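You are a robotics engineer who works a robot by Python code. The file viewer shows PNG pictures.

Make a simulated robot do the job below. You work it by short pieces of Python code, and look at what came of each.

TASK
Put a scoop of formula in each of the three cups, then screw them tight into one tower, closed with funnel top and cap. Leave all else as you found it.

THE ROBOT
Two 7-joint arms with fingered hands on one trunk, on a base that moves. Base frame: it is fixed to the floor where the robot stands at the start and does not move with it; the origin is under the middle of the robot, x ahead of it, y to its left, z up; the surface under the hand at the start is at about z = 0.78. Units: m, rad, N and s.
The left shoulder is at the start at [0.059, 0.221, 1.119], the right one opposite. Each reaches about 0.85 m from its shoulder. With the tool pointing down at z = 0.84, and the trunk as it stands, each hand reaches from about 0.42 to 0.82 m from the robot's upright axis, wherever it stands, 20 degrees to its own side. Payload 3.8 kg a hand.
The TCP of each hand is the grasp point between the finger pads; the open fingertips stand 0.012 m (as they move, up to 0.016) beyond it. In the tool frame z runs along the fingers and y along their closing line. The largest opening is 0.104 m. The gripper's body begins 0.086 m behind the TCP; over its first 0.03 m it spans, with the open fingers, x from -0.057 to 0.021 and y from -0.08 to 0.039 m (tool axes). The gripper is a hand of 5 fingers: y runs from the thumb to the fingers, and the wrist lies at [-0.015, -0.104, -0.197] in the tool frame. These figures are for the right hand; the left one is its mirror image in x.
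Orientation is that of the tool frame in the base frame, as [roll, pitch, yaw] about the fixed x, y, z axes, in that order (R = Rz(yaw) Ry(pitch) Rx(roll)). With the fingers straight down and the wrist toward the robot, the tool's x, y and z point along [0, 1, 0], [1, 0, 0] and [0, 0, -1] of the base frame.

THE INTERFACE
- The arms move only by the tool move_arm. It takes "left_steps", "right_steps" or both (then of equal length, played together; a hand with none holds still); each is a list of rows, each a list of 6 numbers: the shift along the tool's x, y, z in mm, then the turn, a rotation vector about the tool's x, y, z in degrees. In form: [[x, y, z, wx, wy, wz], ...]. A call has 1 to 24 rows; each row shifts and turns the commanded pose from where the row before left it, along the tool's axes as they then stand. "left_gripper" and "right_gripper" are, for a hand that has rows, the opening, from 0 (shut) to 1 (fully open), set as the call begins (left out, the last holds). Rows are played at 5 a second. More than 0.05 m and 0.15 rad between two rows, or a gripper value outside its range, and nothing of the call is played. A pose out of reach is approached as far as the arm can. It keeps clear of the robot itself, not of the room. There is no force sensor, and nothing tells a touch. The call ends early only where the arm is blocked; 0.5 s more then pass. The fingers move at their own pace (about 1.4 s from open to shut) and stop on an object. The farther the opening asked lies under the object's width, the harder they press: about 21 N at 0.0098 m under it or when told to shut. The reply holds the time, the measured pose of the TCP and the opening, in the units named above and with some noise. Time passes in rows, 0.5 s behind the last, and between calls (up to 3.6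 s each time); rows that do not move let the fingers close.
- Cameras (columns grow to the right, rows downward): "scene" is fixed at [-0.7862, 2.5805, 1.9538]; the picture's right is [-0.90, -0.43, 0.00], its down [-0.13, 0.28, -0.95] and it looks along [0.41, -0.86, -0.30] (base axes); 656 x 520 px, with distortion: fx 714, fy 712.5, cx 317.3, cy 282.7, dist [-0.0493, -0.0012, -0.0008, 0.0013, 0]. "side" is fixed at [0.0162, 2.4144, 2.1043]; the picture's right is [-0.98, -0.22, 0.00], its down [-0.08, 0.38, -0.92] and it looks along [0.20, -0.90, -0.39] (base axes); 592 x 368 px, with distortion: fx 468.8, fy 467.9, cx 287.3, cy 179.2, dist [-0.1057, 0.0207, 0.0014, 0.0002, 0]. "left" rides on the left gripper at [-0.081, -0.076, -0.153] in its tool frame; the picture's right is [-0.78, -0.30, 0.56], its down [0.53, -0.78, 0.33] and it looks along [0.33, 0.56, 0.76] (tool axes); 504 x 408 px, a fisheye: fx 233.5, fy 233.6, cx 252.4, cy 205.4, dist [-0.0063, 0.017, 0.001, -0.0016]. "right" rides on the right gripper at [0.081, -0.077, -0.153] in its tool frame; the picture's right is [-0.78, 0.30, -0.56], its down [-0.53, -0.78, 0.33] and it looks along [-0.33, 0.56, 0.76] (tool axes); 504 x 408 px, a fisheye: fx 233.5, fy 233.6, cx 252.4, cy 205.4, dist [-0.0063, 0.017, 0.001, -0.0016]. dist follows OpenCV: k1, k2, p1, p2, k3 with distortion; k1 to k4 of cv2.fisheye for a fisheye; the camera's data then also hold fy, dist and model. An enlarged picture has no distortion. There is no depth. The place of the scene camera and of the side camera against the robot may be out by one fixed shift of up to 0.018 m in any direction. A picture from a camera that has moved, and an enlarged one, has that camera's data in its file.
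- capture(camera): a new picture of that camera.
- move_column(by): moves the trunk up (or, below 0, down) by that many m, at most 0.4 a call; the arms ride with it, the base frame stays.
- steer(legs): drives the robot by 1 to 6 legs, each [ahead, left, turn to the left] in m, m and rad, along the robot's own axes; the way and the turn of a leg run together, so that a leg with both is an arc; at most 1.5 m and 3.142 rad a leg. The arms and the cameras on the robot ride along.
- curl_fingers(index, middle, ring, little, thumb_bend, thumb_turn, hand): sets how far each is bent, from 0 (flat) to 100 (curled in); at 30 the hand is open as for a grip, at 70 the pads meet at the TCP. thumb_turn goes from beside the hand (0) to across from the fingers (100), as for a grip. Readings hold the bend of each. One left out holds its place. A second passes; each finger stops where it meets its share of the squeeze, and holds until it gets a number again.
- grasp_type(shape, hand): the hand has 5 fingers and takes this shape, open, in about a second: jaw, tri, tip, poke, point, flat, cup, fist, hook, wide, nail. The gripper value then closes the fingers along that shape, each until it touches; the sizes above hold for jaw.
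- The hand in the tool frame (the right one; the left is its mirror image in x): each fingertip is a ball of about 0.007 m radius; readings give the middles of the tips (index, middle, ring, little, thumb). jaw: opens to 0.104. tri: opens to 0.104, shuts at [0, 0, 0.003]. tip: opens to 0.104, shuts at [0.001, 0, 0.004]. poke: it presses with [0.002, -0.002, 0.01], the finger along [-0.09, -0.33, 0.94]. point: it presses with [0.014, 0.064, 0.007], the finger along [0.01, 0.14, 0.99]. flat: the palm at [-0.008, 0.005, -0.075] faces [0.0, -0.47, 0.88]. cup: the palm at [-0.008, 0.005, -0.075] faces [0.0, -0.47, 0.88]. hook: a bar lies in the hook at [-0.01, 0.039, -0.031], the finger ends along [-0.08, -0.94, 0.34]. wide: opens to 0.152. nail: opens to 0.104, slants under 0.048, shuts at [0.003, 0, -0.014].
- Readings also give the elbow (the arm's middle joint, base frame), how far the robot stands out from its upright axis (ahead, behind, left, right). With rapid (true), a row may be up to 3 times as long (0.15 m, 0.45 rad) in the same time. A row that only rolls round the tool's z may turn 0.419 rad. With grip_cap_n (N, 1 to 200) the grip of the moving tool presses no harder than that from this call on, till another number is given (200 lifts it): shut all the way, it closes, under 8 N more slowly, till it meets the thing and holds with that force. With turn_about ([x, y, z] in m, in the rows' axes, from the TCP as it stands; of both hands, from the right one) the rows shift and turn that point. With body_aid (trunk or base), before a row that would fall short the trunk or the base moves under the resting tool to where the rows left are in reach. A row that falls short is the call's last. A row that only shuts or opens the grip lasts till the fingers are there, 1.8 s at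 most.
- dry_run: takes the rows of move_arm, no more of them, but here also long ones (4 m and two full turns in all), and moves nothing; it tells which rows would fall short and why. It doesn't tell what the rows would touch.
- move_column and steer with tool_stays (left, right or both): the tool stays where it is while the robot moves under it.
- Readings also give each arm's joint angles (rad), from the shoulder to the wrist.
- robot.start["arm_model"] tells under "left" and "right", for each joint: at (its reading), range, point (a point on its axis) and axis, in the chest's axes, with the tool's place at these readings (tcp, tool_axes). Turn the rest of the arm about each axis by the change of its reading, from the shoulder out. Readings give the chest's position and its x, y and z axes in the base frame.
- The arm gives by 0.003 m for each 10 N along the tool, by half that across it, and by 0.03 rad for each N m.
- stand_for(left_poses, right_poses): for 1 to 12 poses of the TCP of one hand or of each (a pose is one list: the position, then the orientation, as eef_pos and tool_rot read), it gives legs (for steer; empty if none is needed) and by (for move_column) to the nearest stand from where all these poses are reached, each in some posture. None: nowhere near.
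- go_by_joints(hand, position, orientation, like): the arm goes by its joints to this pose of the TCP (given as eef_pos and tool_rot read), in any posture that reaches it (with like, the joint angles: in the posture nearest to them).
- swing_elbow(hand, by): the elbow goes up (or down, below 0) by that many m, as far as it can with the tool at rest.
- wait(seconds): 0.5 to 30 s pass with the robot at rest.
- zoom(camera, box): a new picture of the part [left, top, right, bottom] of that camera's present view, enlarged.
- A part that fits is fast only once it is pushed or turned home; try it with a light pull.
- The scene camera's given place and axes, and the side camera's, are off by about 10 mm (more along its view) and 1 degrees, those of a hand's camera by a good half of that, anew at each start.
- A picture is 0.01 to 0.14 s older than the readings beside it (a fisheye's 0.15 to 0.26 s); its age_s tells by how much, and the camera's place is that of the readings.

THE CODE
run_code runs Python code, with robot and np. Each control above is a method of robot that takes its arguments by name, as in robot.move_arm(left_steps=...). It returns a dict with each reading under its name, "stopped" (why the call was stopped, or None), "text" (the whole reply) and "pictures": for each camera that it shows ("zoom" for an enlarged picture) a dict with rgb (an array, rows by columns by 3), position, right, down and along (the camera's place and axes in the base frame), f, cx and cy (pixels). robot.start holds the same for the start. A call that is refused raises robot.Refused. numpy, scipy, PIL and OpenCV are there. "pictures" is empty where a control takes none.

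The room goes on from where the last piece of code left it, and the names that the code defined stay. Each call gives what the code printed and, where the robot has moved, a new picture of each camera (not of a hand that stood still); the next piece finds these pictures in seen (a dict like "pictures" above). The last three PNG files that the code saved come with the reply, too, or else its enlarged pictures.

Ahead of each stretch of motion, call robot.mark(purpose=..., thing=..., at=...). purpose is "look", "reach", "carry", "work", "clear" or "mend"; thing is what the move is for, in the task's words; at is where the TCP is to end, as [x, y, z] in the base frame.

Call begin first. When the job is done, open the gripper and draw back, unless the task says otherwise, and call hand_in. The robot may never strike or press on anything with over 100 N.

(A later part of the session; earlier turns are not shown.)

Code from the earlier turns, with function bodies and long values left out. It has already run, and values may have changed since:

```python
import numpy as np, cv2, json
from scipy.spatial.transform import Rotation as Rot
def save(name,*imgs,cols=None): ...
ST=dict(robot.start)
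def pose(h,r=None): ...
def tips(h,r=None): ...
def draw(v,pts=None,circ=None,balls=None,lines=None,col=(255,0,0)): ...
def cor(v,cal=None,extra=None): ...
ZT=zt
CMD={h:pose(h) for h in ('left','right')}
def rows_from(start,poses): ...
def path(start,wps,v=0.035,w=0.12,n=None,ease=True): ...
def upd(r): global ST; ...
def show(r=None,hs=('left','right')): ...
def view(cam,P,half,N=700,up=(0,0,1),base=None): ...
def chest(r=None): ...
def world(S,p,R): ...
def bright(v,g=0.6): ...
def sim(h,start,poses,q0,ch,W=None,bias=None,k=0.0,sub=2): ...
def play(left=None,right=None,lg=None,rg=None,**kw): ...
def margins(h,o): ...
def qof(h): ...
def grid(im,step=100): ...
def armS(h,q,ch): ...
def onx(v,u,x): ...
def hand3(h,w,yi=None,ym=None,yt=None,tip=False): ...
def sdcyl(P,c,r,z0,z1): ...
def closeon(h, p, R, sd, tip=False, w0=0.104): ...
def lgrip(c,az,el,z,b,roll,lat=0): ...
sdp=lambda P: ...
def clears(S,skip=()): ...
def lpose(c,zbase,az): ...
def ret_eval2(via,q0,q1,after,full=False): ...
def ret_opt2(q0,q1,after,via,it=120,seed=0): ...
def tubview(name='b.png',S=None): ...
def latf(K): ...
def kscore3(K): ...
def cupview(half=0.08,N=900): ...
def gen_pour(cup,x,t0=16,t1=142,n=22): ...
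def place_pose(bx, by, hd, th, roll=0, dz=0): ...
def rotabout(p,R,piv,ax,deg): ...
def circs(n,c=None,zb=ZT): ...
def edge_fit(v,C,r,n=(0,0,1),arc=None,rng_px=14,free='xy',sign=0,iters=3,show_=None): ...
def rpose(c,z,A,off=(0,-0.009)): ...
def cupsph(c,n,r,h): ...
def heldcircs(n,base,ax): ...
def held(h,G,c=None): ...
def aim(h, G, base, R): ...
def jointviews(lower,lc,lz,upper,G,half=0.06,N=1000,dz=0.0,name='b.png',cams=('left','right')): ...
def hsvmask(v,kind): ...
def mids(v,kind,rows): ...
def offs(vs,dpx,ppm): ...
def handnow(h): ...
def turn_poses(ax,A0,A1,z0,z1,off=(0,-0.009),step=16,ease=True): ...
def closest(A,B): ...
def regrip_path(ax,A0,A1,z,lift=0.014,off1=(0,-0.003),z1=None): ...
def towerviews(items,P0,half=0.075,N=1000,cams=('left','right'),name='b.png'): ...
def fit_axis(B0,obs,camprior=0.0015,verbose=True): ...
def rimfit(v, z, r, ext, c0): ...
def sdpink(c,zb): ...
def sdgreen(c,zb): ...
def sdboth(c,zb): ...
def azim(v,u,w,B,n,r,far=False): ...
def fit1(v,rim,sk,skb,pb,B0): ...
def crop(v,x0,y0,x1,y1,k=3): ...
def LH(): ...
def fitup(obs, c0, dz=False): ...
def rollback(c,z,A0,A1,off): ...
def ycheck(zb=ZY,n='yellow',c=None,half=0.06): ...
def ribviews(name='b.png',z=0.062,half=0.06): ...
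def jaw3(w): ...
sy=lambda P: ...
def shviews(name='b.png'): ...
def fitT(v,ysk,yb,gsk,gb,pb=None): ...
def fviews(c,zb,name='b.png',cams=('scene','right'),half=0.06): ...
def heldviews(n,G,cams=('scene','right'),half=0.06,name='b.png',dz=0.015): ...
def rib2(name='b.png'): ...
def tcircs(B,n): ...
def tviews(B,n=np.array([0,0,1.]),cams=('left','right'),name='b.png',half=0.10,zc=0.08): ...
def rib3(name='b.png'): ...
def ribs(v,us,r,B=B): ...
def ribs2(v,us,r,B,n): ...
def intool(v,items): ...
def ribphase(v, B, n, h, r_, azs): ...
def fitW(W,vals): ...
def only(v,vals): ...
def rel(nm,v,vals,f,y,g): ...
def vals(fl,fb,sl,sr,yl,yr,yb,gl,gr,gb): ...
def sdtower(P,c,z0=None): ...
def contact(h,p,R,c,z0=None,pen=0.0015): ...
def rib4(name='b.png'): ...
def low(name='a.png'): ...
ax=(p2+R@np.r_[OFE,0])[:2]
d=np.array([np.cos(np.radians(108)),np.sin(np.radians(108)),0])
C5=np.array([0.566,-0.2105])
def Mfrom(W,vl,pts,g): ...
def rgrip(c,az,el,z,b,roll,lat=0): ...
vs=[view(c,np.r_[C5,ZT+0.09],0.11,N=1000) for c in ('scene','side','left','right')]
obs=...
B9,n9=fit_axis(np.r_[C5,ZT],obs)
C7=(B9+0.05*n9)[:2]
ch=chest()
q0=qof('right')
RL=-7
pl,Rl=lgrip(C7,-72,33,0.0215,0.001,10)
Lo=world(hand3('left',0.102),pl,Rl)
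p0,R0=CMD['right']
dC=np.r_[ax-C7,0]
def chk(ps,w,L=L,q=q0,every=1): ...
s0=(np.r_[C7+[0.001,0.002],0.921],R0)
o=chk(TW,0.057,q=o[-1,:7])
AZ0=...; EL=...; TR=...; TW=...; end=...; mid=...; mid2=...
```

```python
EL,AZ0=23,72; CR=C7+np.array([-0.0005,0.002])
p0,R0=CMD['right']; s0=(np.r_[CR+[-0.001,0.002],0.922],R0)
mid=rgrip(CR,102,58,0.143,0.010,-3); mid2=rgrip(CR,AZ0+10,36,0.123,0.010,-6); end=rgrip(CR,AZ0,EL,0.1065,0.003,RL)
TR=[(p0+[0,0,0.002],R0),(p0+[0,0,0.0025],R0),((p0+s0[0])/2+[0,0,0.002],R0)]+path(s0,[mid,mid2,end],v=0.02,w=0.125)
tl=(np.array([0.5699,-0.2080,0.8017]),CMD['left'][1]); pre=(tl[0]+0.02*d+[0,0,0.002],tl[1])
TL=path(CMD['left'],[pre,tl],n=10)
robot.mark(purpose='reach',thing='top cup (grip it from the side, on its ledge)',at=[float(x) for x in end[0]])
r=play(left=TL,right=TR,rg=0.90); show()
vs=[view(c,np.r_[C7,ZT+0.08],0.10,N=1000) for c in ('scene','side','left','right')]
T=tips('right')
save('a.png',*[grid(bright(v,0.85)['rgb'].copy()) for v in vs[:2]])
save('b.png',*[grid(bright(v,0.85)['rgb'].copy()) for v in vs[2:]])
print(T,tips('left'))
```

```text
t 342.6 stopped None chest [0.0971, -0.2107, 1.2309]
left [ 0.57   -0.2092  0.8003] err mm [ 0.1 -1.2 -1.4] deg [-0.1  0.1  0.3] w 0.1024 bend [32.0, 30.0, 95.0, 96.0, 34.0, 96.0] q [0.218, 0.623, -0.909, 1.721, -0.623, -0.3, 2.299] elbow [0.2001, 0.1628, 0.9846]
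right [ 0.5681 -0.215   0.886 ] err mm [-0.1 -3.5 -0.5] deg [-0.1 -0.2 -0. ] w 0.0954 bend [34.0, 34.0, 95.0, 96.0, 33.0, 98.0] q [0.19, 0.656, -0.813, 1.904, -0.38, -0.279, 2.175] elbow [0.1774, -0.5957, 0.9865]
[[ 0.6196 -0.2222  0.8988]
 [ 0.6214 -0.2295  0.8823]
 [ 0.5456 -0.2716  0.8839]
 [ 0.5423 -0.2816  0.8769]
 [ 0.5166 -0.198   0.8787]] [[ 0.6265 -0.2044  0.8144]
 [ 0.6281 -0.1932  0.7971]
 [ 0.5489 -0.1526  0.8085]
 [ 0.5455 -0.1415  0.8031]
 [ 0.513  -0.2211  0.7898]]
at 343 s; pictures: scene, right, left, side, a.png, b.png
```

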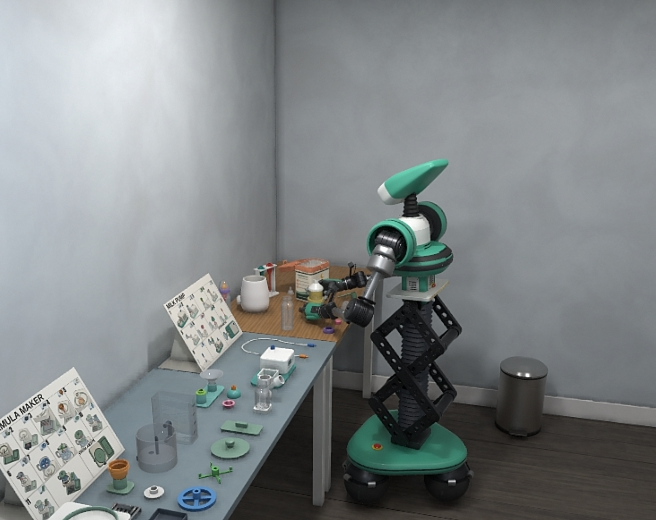

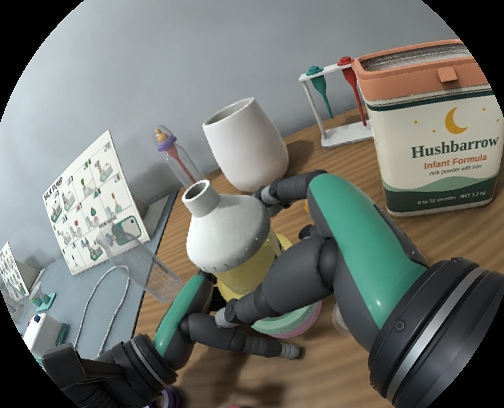

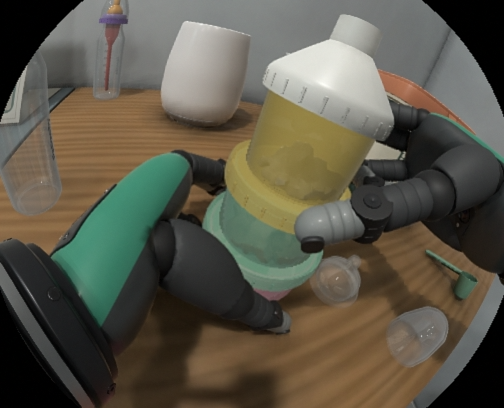

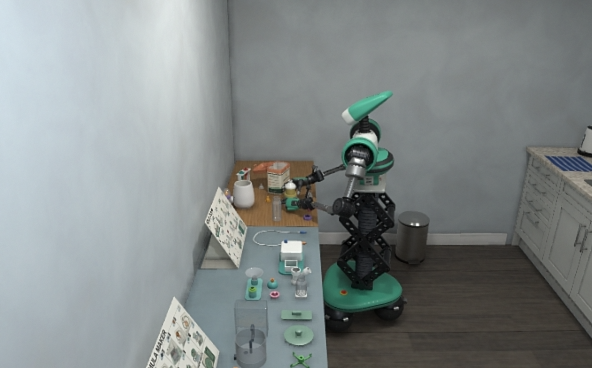

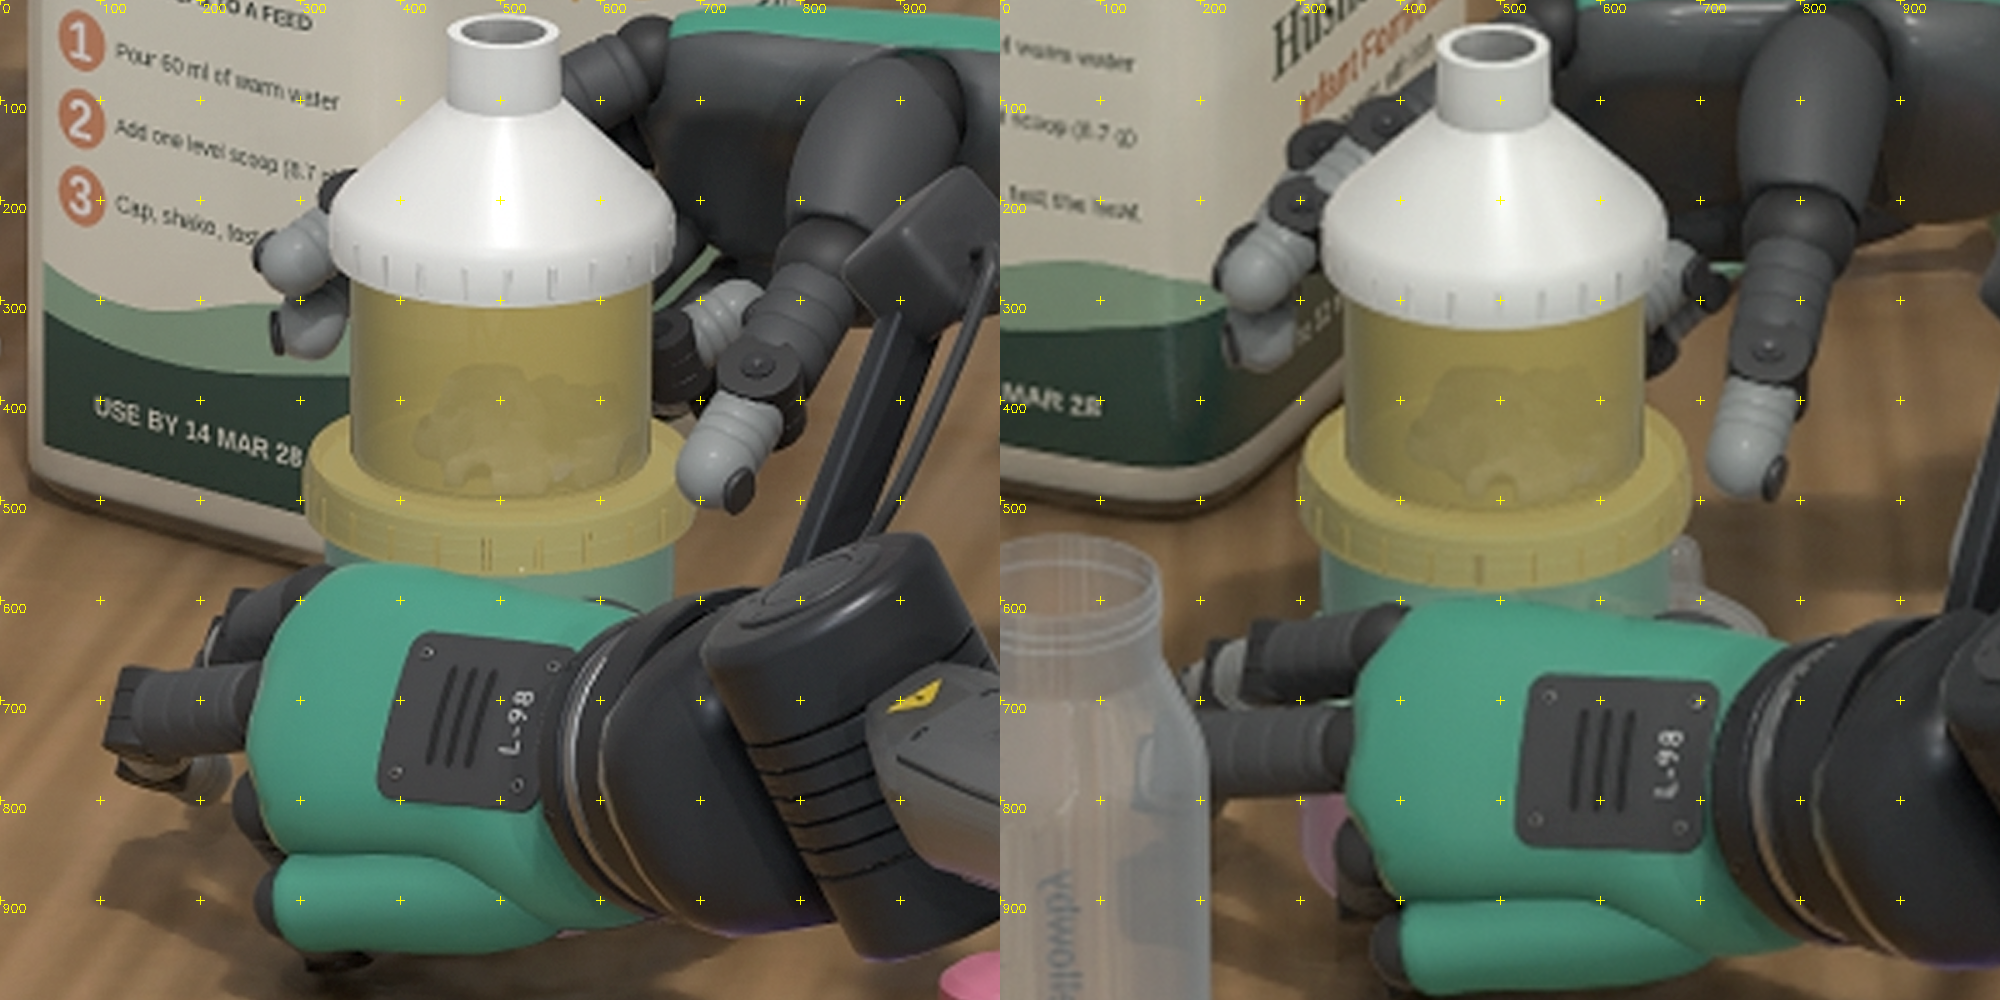

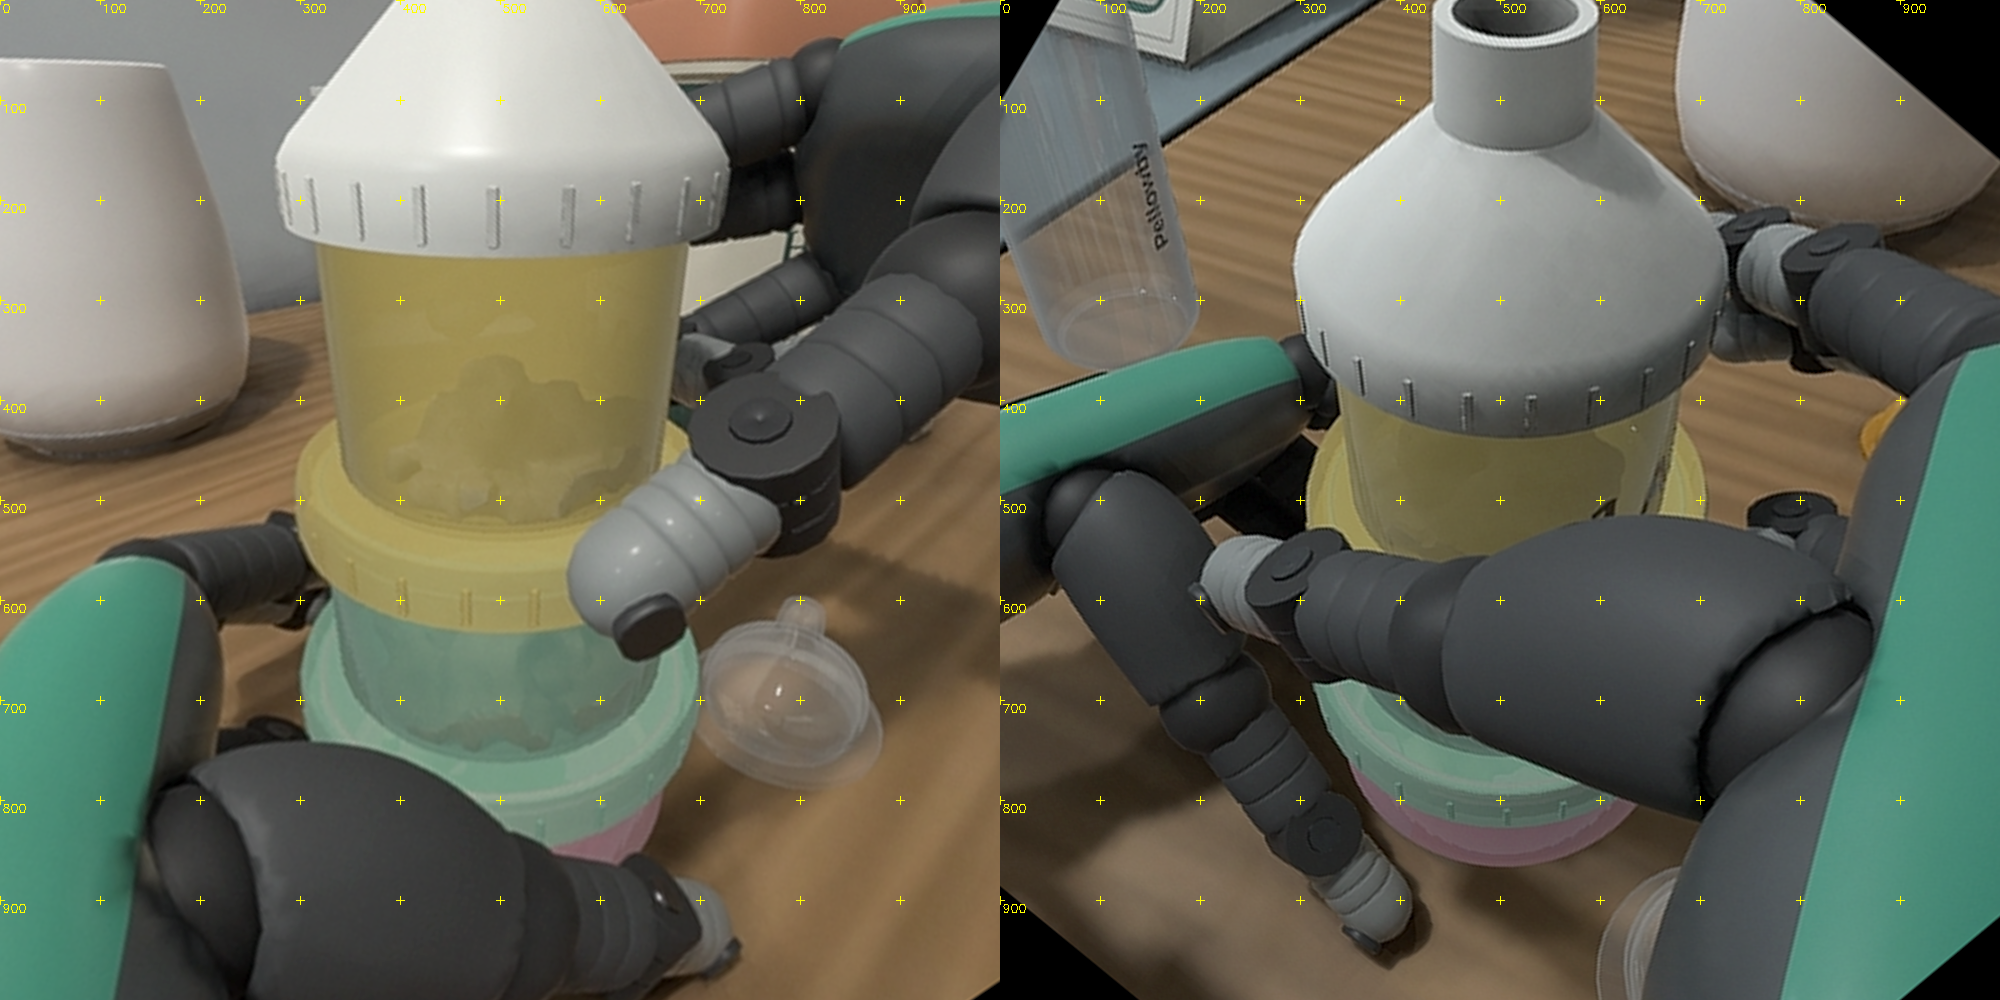

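```python
obs=[(vs[0],0.177,0.0111,[447,560,15,48]),(vs[0],0.137,0.0342,[330,677,None,None]),(vs[0],0.1325,0.0342,[None,None,None,306]),(vs[0],0.085,0.039,[304,None,None,None]),(vs[0],0.0788,0.039,[None,None,None,576]),
     (vs[1],0.177,0.0111,[436,551,24,66]),(vs[1],0.137,0.0342,[321,668,None,None]),(vs[1],0.085,0.039,[299,693,None,None]),(vs[1],0.1325,0.0342,[None,None,None,330]),(vs[1],0.0788,0.039,[None,None,None,590]),
     (vs[2],0.138,0.0342,[275,729,None,None]),(vs[2],0.1325,0.0342,[None,None,None,257]),(vs[2],0.086,0.039,[295,None,None,None]),(vs[2],0.0788,0.039,[None,None,None,632]),(vs[2],0.038,0.044,[301,699,None,None]),
     (vs[3],0.177,0.0111,[432,598,None,47]),(vs[3],0.138,0.0342,[293,728,None,None]),(vs[3],0.1325,0.0342,[None,None,None,438]),(vs[3],0.086,0.039,[306,708,None,None]),(vs[3],0.031,0.044,[None,None,None,829]),(vs[3],0.0,0.0381,[None,None,None,866])]
B10,n10=fit_axis(np.r_[C7,ZT],obs); print(B10+0.1*n10,B10+0.02*n10)
T=np.r_[tips('right')[[0,1,4]],tips('left')[[0,1,4]]]
save('a.png',*[grid(draw(cor(bright(v,0.85)),balls=[(t,0.007) for t in T],circ=tcircs(B10,n10)+[(B10+0.091*n10,0.030,n10)])) for v in vs[:2]])
save('b.png',*[grid(draw(cor(bright(v,0.85)),balls=[(t,0.007) for t in T],circ=tcircs(B10,n10)+[(B10+0.091*n10,0.030,n10)])) for v in vs[2:]])
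```

```text
res [ 0.8  0.4  1.9  2.5  0.1 -1.3 -1.   0.  -3.4  1.3  0.2  1.9  2.8  0.7 -0.4  0.1 -1.7 -1.8 -2.7  1.  -0.   0.  -0.8  0.  -0.1 -0.2 -0.1 -0.1  0.8  1.  -0.9
 -2.7 -0.1 -0.1  0.2  1.5] cam [-0.1  0.8  0.2  1.   1.1  0.6 -0.8  0.2  0.7 -0.1 -2.1 -1.5]
base [ 0.5697 -0.2103  0.7804] lean deg [-0.2 -0.3]
[ 0.5694 -0.2107  0.8804] [ 0.5696 -0.2104  0.8004]
at 343 s; pictures: a.png, b.png
```

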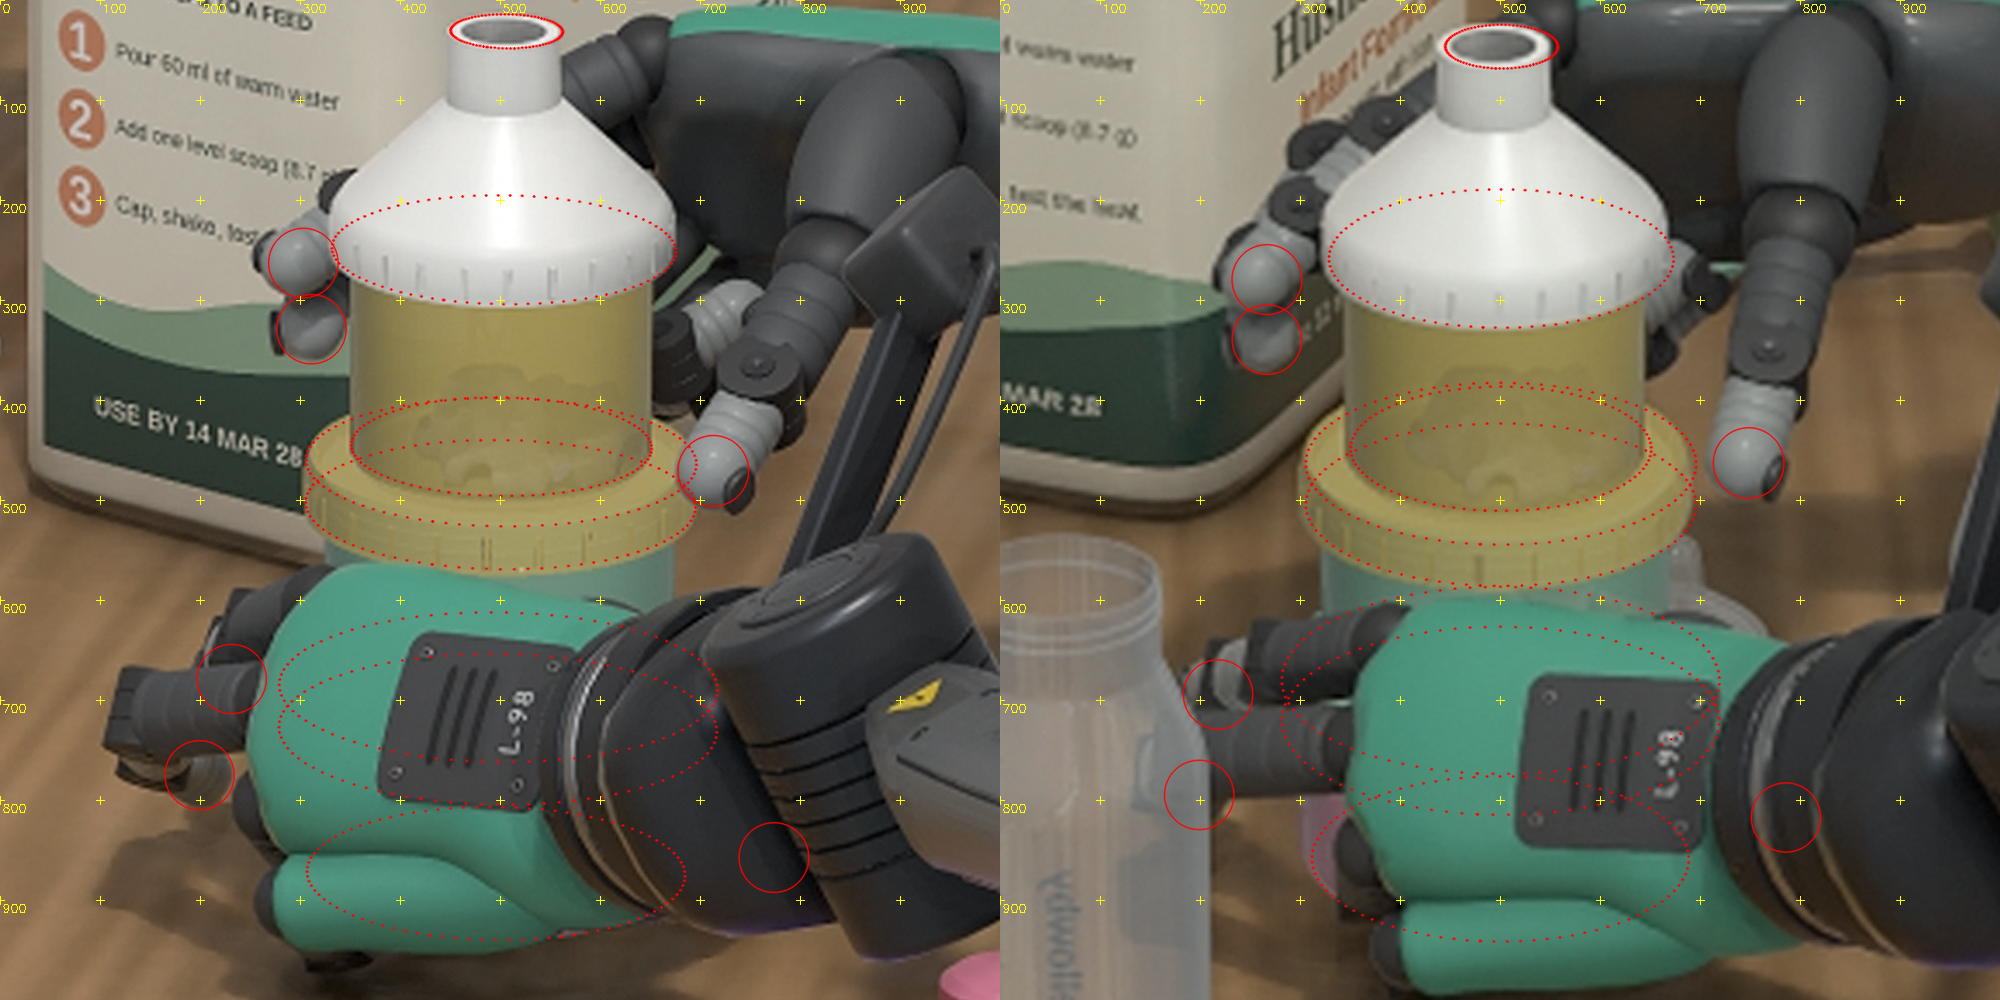

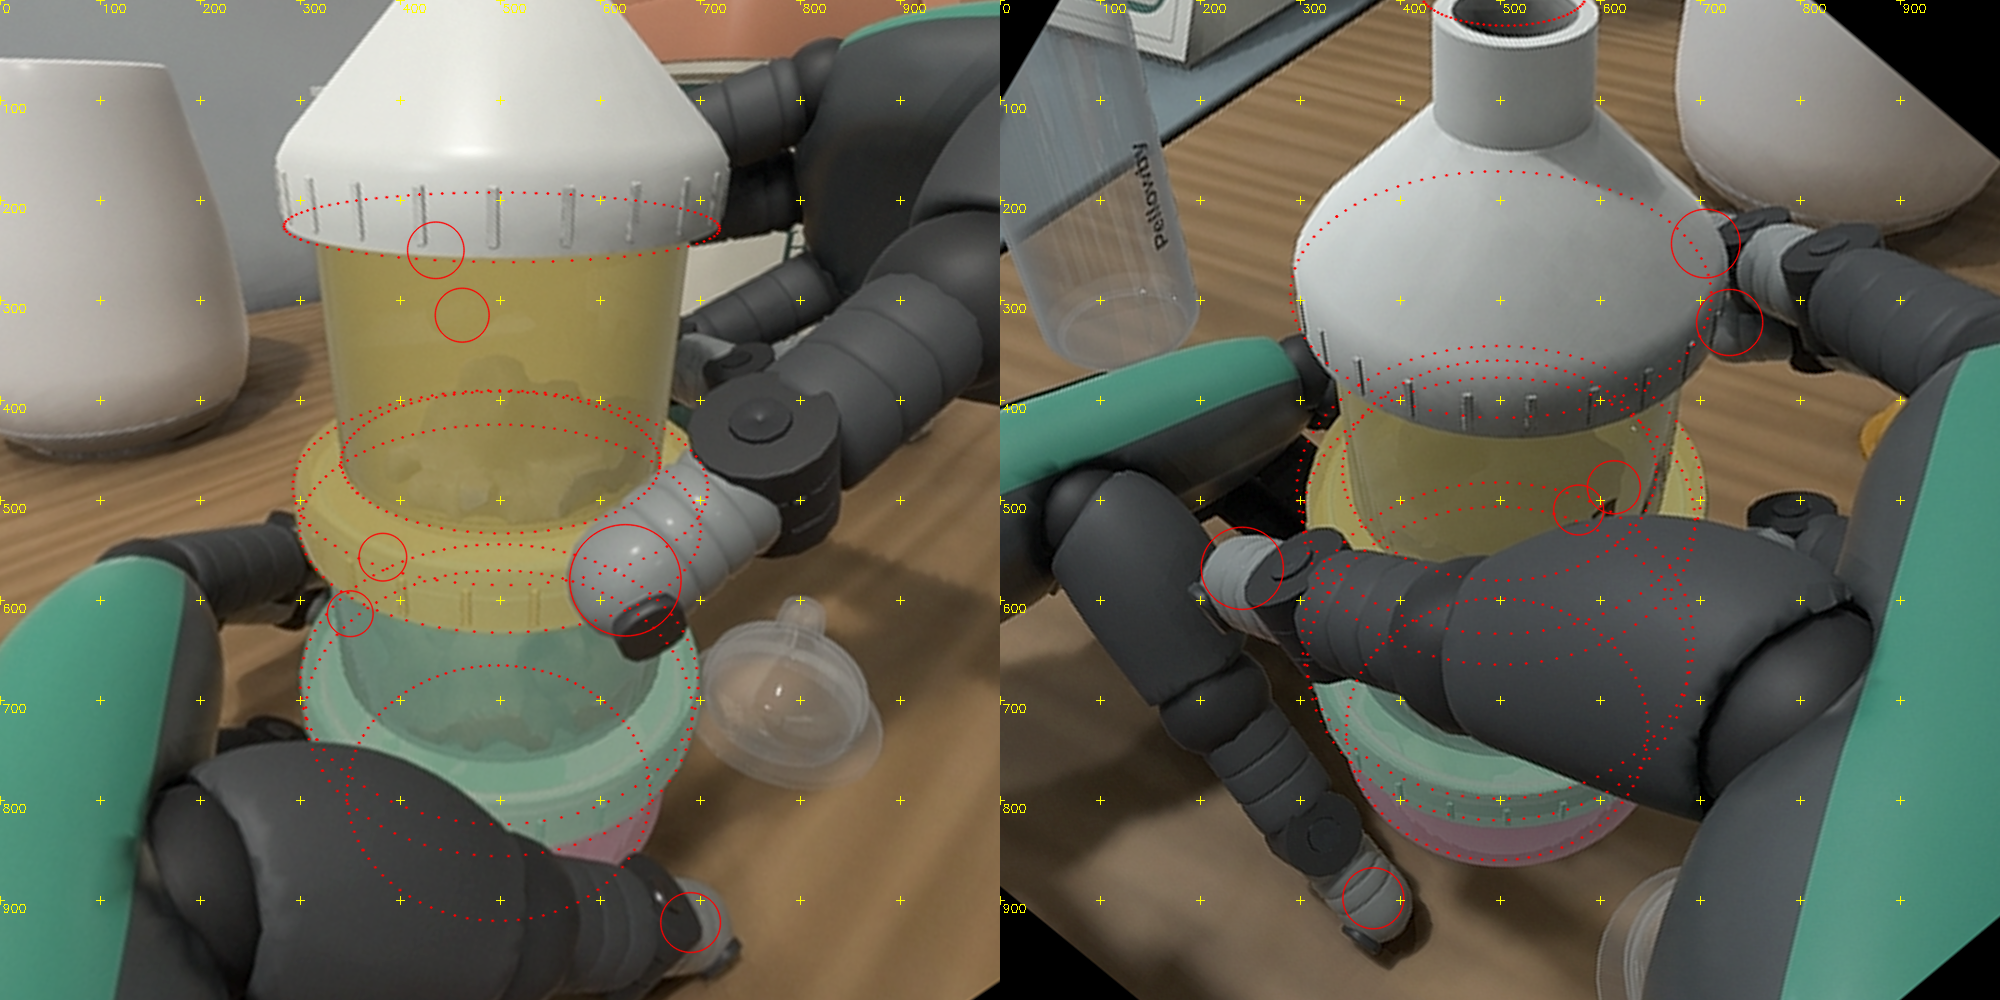

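```python
robot.mark(purpose='work',thing='bottom cup (hold it)',at=[float(x) for x in CMD['left'][0]])
r=robot.curl_fingers(middle=56,thumb_bend=62,hand='left'); upd(r)
CR=C7+np.array([0.0002,0.0022]); BB=0.001
g=lambda az,z: rgrip(CR,az,EL,z,BB,RL)
ps=[g(AZ0,0.1055)]*3+[g(AZ0,z) for z in (0.104,0.101,0.098,0.096)]
robot.mark(purpose='work',thing='cups (screw tight)',at=[float(x) for x in ps[-1][0]])
r=play(right=ps,rg=0.37); show()
def tq():
    out=[]
    for h in ('right','left'):
        p,R=pose(h); out.append(round(float(np.degrees(Rot.from_matrix(R@CMD[h][1].T).as_rotvec())[2]),2))
    return out
print(tq(),np.array(ST['right_fingertips'])[[0,1,4]],tips('right')[[0,1,4]],np.array(ST['left_fingertips'])[[0,1,4]])
def sv(name='b.png'):
    vs=[view('left',np.r_[C7,ZT+0.075],0.062,N=1000),view('scene',np.r_[C7,ZT+0.095],0.062,N=1000)]
    save(name,*[grid(bright(v,0.85)['rgb'].copy()) for v in vs]); return vs
def sv2(name='a.png'):
    vs=[view('right',np.r_[C7[0]-0.02,C7[1]-0.015,ZT+0.03],0.05,N=1000),view('left',np.r_[C7[0]-0.035,C7[1]-0.01,ZT+0.03],0.04,N=1000)]
    save(name,*[grid(bright(v,0.8)['rgb'].copy()) for v in vs]); return vs
U0=sv(); V0=sv2()
```

```text
t 345.7 stopped None chest [0.0965, -0.2111, 1.2306]
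left [ 0.5699 -0.2088  0.8001] err mm [-0.  -0.8 -1.6] deg [-0.   0.   0.2] w 0.0854 bend [27.0, 36.0, 95.0, 96.0, 56.0, 98.0] q [0.215, 0.623, -0.906, 1.719, -0.628, -0.295, 2.3] elbow [0.2006, 0.1621, 0.9836]
right [ 0.571  -0.2145  0.88  ] err mm [ 1.5 -5.1  4. ] deg [ 0.  -0.6  0.1] w 0.0543 bend [43.0, 46.0, 99.0, 100.0, 55.0, 99.0] q [0.176, 0.63, -0.798, 1.873, -0.398, -0.251, 2.168] elbow [0.1774, -0.5855, 0.9854]
[0.12, 0.2] [[ 0.0088  0.0419  0.004 ]
 [-0.0065  0.0391  0.0037]
 [ 0.0031 -0.0299  0.0033]] [[ 0.6122 -0.2183  0.8916]
 [ 0.6096 -0.224   0.8774]
 [ 0.5433 -0.2026  0.8779]] [[-0.009   0.0639  0.0007]
 [ 0.0117  0.0505  0.0052]
 [-0.0027 -0.0357  0.0047]]
at 346 s; pictures: scene, right, left, side, b.png, a.png
```

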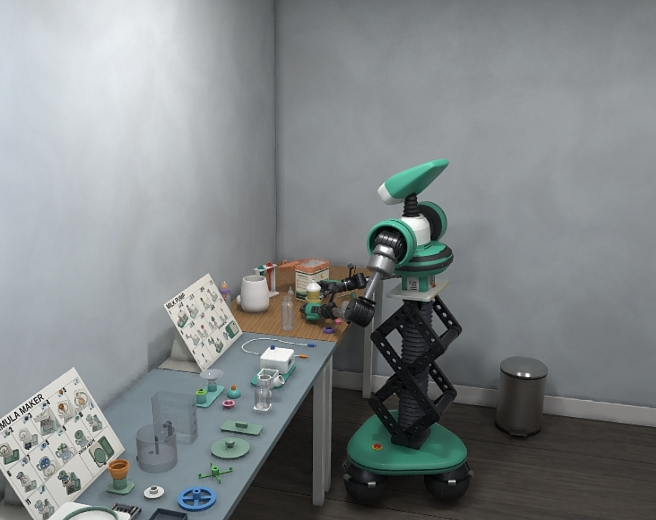

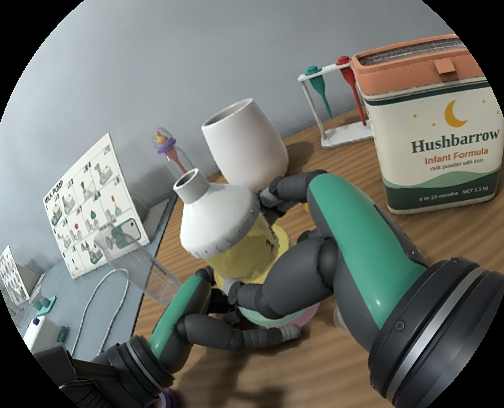

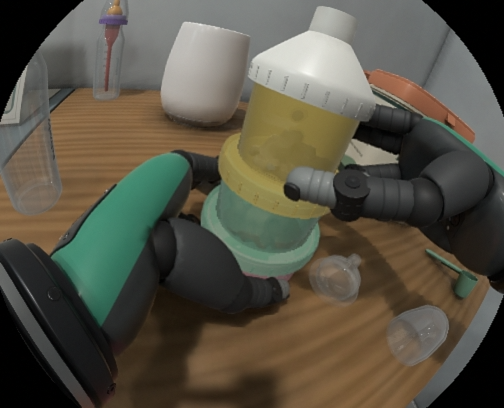

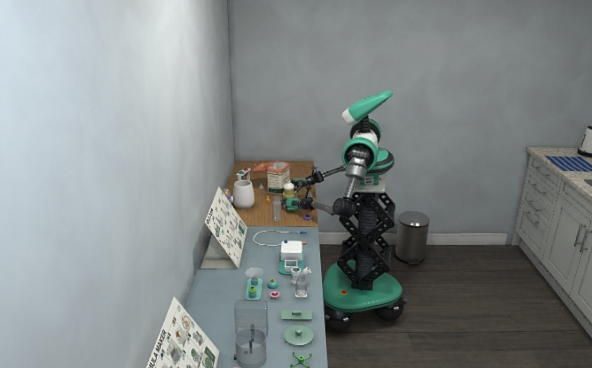

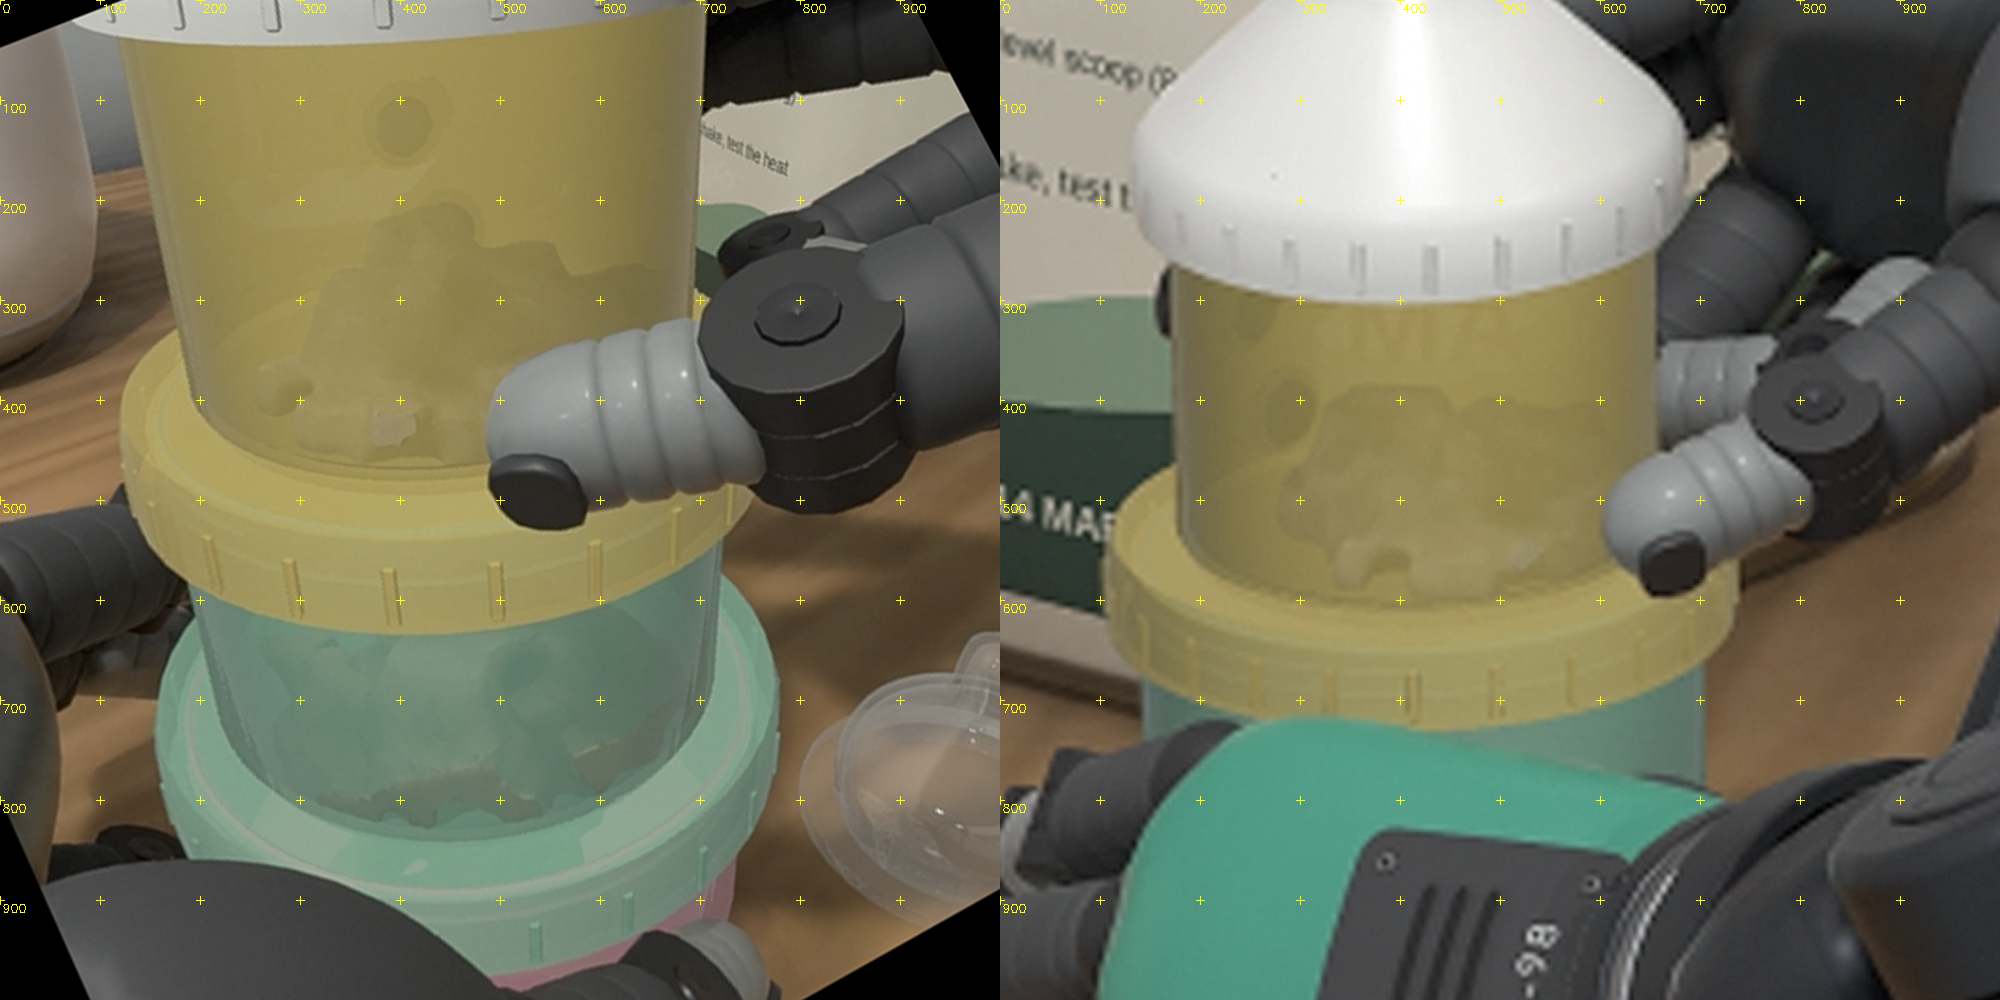

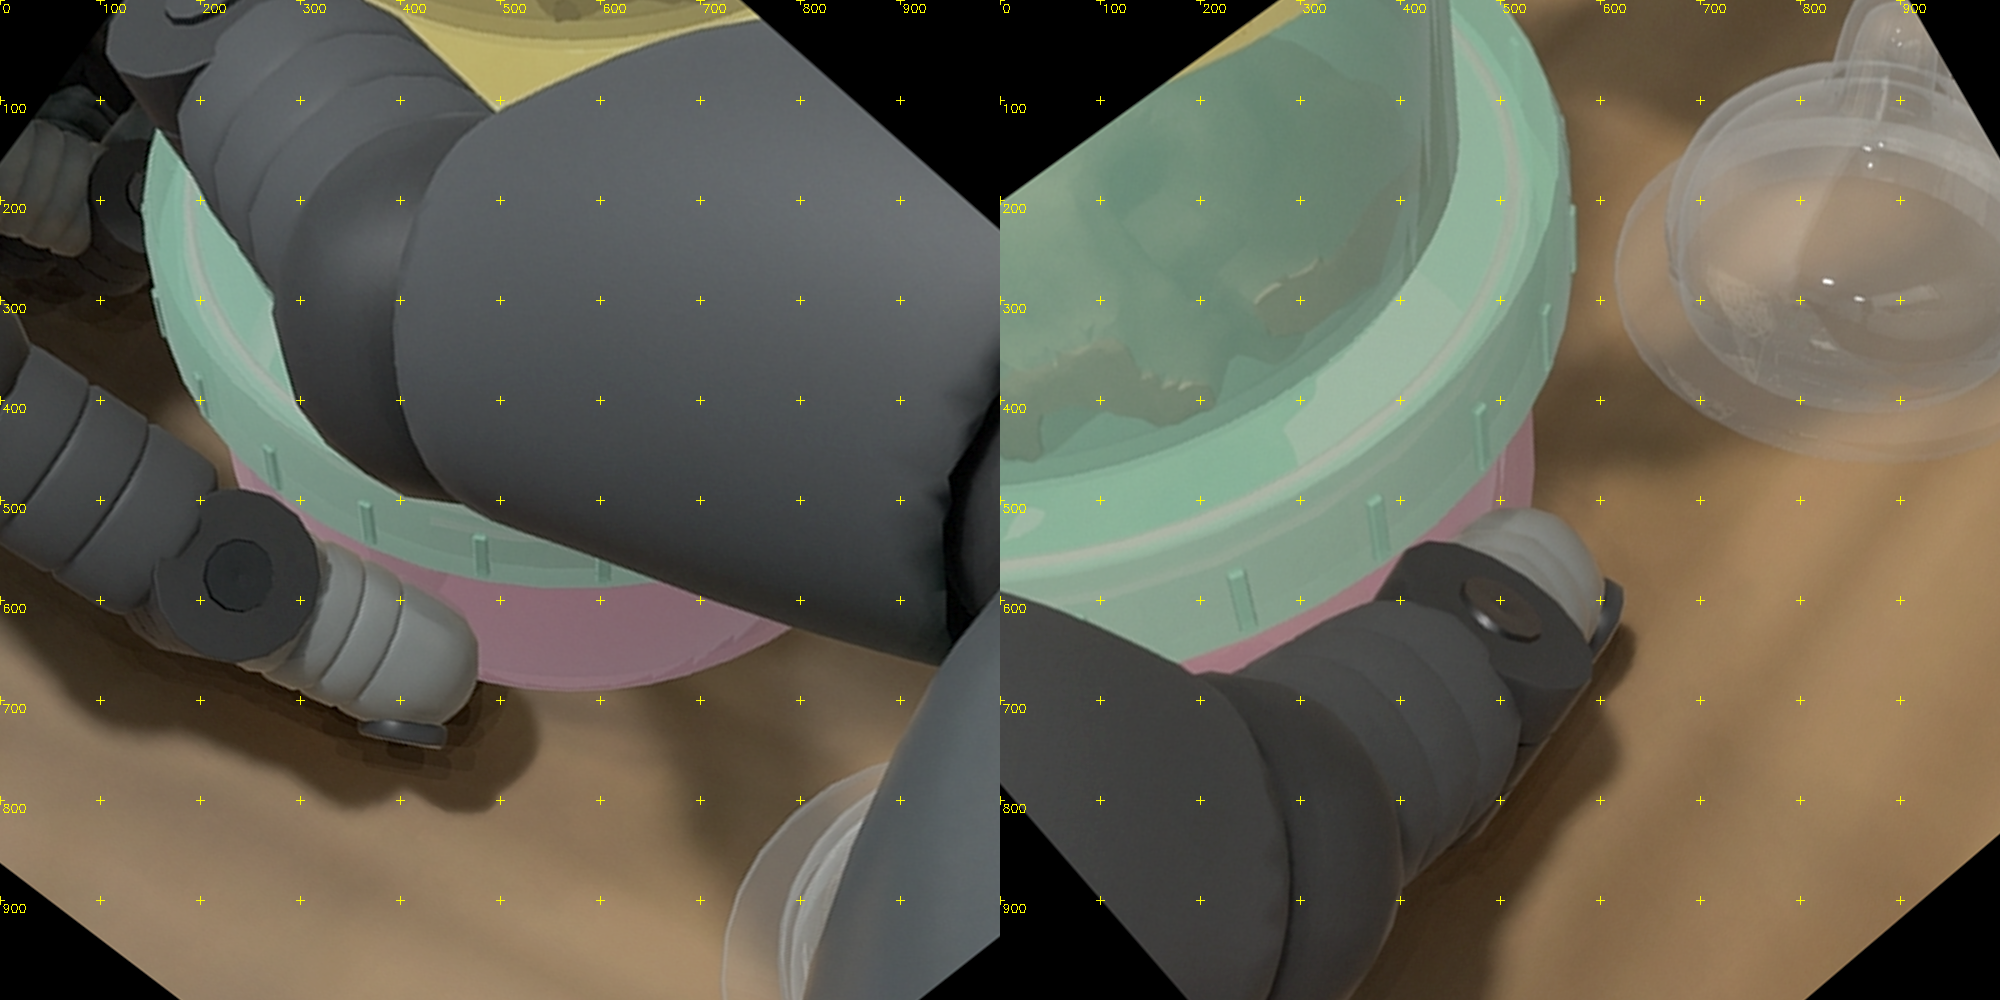

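```python
vs=[view(c,np.r_[C7+[0.005,0.003],ZT+0.09],0.11,N=1000) for c in ('scene','side','left','right')]
save('a.png',*[grid(bright(v,0.85)['rgb'].copy()) for v in vs[:2]])
save('b.png',*[grid(bright(v,0.85)['rgb'].copy()) for v in vs[2:]])
```

```text
at 346 s; pictures: a.png, b.png
```

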